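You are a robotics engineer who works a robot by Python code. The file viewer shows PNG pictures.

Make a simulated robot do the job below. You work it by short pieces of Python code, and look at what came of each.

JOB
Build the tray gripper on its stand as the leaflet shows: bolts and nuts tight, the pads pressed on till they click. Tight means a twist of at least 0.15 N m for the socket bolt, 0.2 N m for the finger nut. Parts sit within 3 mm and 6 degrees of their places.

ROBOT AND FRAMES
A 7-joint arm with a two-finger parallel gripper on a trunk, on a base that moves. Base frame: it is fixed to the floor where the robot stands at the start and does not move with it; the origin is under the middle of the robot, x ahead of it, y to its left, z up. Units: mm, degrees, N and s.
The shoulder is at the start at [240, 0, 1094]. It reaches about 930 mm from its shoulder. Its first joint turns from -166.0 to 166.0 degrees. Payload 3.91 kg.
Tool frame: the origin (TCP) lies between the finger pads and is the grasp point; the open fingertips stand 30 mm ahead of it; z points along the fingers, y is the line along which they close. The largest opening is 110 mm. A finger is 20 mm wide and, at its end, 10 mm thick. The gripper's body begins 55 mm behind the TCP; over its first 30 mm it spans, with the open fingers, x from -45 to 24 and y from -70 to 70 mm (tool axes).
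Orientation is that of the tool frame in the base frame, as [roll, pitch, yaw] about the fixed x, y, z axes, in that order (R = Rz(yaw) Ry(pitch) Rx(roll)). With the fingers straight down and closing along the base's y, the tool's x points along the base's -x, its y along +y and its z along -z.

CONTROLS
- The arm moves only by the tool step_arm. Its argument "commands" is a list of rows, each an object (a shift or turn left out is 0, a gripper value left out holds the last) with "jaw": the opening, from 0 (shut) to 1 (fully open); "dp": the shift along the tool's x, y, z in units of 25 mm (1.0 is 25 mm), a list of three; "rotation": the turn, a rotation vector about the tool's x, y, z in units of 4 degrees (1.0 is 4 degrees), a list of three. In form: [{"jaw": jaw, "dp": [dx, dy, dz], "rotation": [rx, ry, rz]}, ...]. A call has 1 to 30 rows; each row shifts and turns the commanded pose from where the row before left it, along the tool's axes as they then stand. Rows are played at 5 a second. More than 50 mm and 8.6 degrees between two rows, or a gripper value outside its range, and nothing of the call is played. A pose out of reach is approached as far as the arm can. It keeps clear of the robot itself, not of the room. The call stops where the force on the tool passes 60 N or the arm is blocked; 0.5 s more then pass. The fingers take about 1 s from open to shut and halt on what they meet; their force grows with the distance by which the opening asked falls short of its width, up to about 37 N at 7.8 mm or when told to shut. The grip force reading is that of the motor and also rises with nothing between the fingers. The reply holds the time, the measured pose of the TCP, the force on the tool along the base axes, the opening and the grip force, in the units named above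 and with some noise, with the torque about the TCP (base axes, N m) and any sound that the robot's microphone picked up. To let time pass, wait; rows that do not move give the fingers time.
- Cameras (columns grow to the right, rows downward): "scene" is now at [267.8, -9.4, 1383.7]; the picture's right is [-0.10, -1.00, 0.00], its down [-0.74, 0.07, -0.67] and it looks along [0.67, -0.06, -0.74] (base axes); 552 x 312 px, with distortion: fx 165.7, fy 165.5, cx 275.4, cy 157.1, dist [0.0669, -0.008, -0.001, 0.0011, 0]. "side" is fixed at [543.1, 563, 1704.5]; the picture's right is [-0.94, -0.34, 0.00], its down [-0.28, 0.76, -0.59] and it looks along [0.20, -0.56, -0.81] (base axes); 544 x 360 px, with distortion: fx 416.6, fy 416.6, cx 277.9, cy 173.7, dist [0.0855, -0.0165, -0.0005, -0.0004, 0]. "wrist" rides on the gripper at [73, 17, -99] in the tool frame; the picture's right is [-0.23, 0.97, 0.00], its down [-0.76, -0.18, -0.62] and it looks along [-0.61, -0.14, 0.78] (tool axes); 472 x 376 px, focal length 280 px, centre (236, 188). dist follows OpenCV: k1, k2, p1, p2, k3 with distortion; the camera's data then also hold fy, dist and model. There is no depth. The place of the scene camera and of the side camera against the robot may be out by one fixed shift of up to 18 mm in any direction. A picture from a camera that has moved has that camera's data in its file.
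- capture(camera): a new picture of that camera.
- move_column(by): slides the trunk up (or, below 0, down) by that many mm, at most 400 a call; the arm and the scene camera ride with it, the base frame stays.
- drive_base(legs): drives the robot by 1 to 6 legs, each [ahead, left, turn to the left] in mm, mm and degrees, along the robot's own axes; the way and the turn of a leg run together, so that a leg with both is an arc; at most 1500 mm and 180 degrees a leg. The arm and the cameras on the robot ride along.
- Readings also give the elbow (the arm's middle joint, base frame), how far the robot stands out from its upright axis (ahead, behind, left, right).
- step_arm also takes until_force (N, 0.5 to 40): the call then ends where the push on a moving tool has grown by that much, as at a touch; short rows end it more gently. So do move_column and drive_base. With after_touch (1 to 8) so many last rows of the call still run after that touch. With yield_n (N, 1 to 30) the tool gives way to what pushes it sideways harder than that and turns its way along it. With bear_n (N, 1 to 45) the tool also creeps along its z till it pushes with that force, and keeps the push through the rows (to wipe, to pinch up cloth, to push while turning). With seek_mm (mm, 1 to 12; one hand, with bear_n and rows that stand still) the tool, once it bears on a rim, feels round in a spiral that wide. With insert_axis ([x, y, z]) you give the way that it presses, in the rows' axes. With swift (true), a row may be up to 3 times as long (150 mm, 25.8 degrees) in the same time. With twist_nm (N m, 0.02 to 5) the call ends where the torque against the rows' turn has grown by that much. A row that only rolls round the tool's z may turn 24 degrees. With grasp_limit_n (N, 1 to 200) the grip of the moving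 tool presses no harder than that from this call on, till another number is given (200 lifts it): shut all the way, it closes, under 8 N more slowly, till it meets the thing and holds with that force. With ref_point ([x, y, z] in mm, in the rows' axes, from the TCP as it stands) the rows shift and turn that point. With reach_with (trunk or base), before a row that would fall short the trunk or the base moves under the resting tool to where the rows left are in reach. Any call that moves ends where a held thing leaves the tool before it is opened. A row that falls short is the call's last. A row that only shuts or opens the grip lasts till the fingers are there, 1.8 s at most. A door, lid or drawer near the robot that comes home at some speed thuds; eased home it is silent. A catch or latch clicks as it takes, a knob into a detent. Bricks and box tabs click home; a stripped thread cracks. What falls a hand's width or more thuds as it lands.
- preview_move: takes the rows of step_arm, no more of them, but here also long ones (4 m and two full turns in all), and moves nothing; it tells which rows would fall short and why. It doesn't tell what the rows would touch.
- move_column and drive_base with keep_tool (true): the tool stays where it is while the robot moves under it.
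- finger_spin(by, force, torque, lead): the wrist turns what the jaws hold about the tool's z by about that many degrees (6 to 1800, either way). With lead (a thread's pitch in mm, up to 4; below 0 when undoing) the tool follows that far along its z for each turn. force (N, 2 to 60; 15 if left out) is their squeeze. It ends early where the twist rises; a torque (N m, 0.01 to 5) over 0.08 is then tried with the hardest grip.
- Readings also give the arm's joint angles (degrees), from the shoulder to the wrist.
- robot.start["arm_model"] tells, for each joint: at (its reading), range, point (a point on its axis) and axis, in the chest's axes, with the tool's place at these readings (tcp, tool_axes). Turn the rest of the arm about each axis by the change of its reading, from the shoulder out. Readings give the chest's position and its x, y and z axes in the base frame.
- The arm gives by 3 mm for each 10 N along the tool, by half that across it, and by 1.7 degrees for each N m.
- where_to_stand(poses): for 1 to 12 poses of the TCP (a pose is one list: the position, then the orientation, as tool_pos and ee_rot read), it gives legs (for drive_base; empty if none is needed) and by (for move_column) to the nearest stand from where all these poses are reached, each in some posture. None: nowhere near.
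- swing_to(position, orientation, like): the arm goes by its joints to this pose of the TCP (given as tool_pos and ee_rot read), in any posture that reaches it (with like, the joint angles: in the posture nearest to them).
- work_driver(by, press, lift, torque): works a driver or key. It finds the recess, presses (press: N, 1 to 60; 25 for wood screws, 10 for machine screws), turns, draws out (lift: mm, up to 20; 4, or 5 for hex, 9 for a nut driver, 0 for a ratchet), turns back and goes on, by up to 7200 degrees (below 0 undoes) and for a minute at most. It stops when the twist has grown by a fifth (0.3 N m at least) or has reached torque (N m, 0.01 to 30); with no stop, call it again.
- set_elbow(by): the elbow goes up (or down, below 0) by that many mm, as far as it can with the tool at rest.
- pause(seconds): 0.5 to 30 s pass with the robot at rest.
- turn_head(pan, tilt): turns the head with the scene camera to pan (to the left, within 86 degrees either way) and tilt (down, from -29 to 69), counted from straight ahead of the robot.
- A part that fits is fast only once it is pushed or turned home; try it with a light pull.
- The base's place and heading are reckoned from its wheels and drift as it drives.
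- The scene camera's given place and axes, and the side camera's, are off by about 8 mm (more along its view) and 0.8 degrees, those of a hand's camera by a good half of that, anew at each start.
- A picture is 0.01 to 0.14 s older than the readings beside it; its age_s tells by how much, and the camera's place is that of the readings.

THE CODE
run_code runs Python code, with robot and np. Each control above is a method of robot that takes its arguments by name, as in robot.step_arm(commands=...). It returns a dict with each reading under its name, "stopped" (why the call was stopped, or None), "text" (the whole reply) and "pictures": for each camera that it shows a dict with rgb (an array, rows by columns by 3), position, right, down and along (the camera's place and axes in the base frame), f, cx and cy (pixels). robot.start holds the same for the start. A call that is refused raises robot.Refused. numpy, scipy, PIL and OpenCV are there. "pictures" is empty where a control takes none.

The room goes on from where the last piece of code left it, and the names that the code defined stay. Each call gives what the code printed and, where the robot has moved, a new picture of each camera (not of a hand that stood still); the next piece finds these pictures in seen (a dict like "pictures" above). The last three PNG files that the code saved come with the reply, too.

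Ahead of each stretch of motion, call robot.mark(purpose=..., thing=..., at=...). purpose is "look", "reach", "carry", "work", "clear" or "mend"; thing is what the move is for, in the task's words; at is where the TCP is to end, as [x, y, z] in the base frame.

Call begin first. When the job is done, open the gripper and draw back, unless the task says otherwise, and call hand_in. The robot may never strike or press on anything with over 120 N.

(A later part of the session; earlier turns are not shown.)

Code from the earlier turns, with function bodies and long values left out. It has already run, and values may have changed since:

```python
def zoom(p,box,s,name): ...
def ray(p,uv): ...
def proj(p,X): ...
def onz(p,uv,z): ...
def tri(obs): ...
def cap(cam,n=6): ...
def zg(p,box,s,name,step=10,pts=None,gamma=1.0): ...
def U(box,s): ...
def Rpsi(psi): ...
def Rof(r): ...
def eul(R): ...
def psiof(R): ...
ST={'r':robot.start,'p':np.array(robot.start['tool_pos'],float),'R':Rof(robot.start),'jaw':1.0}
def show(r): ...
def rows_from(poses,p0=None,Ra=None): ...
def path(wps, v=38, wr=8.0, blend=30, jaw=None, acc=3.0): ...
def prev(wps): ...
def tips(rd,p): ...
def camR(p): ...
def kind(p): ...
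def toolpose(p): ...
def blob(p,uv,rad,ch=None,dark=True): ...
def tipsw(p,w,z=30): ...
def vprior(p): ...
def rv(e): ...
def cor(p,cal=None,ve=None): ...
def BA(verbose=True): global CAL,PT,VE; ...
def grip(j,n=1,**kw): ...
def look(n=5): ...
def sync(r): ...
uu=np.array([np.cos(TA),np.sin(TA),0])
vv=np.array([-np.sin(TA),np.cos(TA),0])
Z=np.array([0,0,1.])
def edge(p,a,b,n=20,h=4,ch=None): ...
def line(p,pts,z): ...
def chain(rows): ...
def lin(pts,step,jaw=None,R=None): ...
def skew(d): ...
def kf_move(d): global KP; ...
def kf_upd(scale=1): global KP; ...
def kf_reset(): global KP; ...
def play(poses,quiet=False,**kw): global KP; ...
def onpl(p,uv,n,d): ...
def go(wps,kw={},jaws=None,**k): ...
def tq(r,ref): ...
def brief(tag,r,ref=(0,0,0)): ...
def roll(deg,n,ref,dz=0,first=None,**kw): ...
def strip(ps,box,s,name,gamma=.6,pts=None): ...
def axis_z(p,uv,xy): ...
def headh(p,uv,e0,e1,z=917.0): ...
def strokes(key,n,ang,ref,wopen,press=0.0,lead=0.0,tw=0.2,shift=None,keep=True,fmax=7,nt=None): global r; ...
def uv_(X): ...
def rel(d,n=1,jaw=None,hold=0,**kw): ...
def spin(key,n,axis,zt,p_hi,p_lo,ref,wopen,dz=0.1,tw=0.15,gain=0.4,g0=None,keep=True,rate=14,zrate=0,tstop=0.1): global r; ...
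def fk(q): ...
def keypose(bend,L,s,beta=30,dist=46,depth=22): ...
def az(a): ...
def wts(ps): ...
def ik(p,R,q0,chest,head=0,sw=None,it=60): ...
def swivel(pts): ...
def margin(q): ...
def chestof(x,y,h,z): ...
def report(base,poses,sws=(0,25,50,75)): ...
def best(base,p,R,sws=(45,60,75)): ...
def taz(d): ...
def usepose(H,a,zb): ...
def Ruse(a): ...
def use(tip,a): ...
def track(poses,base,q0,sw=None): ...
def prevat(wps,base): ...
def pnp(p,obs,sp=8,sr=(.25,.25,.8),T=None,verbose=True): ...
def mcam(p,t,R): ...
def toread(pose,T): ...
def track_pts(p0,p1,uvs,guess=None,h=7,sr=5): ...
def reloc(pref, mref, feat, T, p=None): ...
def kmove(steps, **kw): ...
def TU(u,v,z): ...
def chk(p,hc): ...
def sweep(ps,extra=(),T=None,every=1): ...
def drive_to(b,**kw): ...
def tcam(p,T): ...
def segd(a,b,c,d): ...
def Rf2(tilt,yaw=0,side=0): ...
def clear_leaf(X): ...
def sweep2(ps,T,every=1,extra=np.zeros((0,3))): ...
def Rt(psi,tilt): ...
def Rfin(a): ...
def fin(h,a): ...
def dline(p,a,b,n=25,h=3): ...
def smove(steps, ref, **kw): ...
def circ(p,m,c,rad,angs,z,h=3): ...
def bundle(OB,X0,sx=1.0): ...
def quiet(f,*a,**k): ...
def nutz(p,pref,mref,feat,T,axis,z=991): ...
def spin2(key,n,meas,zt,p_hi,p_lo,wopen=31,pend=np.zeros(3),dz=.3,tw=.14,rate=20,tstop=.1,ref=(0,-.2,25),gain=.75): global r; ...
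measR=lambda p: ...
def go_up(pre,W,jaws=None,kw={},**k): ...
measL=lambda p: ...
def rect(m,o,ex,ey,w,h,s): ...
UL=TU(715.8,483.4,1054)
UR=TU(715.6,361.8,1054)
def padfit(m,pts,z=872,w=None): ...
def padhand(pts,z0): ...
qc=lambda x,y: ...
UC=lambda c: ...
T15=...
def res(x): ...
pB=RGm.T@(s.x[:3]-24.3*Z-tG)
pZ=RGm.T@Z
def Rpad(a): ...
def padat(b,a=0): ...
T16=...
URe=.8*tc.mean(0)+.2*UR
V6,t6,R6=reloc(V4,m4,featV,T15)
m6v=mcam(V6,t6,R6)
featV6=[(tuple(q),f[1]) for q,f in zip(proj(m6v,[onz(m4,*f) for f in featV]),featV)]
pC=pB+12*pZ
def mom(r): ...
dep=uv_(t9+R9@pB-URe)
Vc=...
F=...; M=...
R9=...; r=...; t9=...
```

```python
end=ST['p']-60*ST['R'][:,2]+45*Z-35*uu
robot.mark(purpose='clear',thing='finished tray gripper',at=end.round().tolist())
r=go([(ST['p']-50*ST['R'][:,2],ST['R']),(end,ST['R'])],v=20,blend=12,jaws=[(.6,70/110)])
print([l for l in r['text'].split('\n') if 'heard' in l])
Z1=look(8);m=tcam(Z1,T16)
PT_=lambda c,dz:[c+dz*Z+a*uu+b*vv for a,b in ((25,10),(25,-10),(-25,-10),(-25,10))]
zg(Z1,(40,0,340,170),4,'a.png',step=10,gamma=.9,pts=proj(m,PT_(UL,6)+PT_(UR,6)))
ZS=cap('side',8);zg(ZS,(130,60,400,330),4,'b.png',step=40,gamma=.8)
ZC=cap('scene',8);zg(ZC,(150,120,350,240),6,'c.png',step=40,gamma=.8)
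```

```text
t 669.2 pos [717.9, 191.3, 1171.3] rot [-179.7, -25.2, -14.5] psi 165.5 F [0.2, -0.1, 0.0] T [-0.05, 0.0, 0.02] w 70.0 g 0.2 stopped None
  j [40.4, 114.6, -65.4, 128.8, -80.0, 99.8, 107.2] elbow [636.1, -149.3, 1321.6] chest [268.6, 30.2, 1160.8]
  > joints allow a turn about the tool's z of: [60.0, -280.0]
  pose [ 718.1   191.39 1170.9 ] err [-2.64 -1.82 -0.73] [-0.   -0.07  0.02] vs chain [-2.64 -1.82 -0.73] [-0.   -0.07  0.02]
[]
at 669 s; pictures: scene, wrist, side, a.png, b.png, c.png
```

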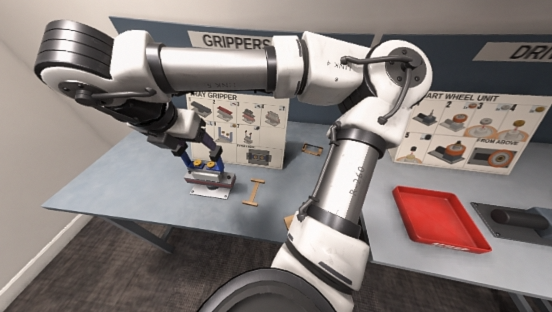

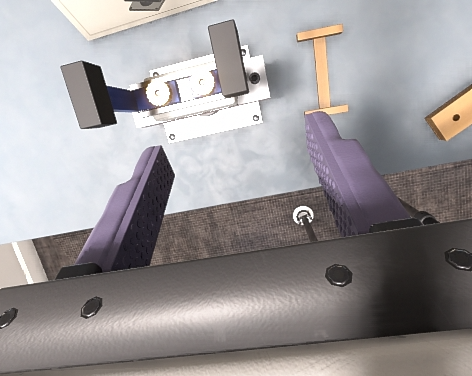

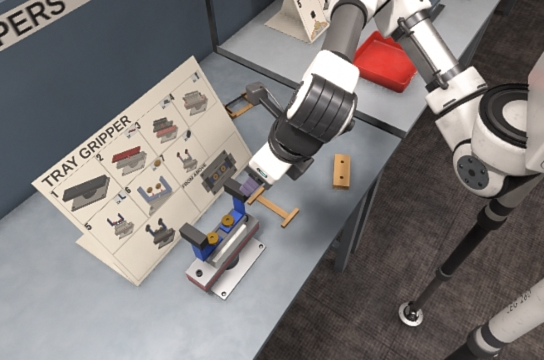

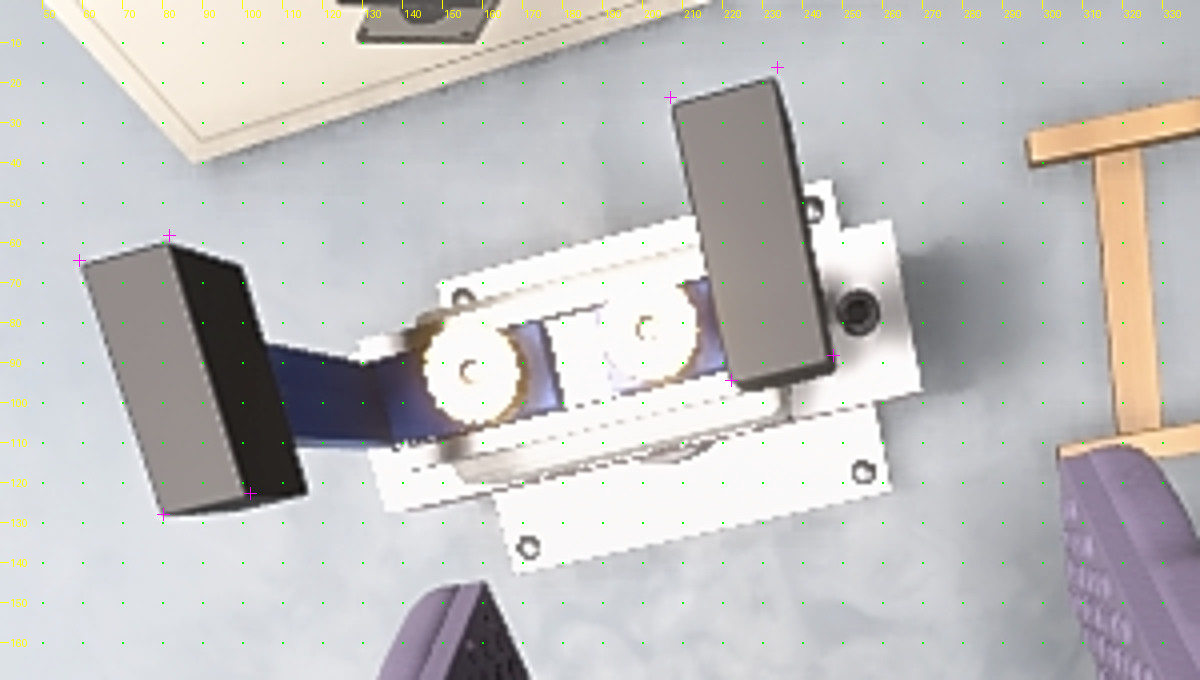

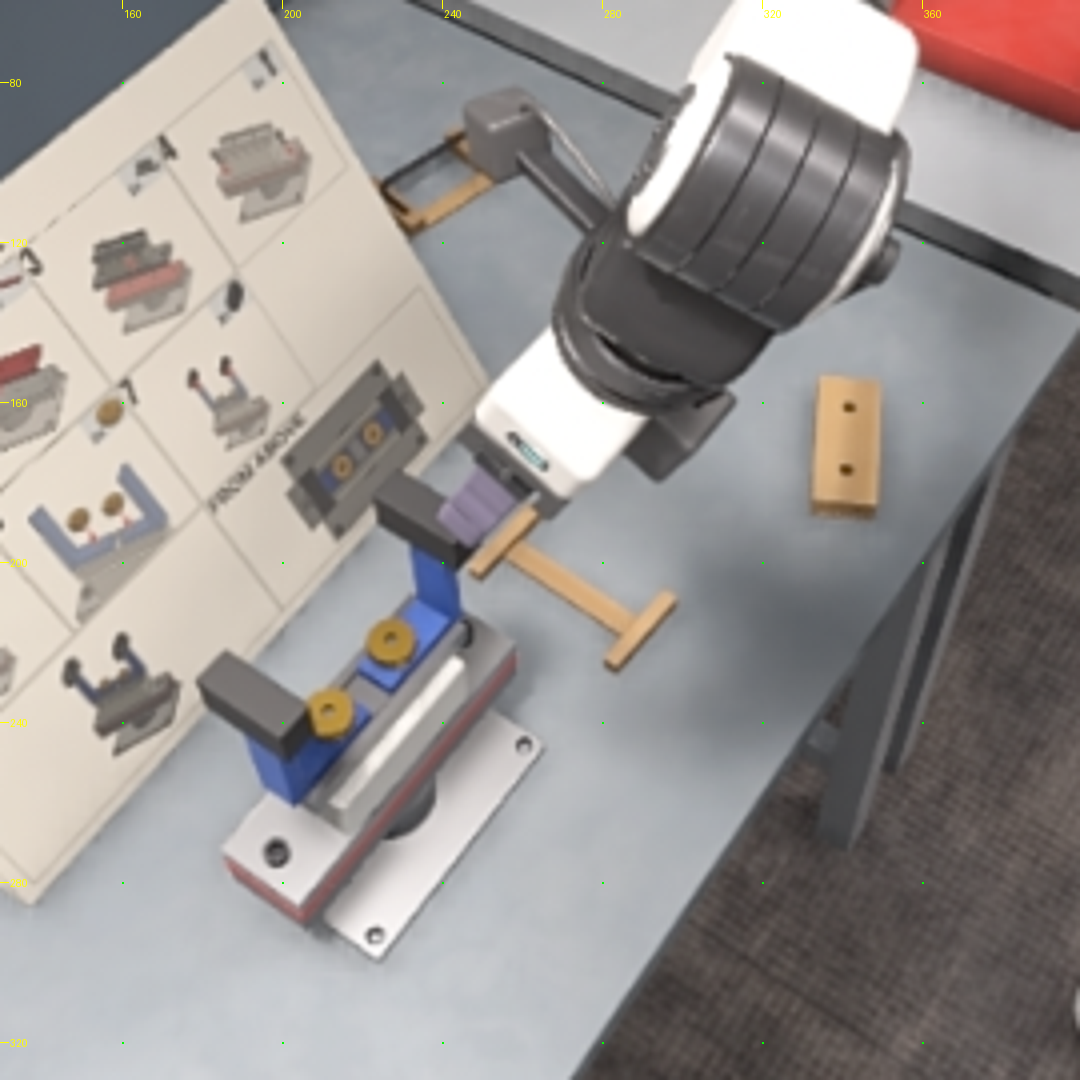

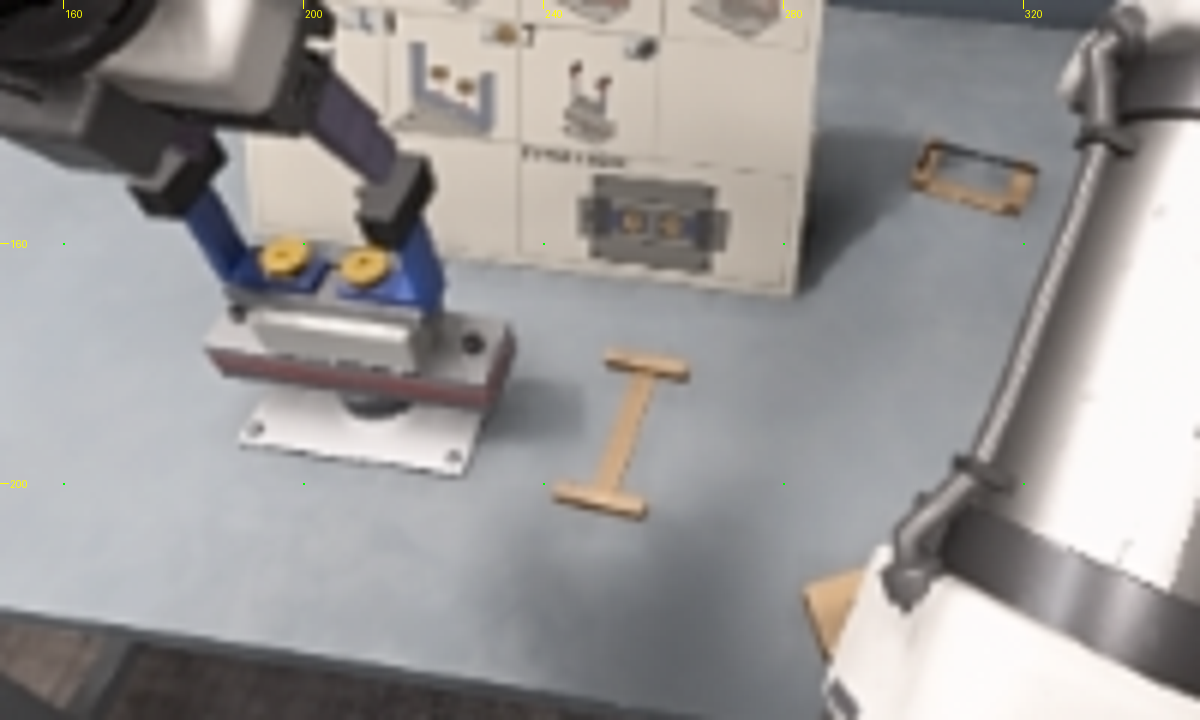

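Request:
hand_in()

```text
Handed in.
```

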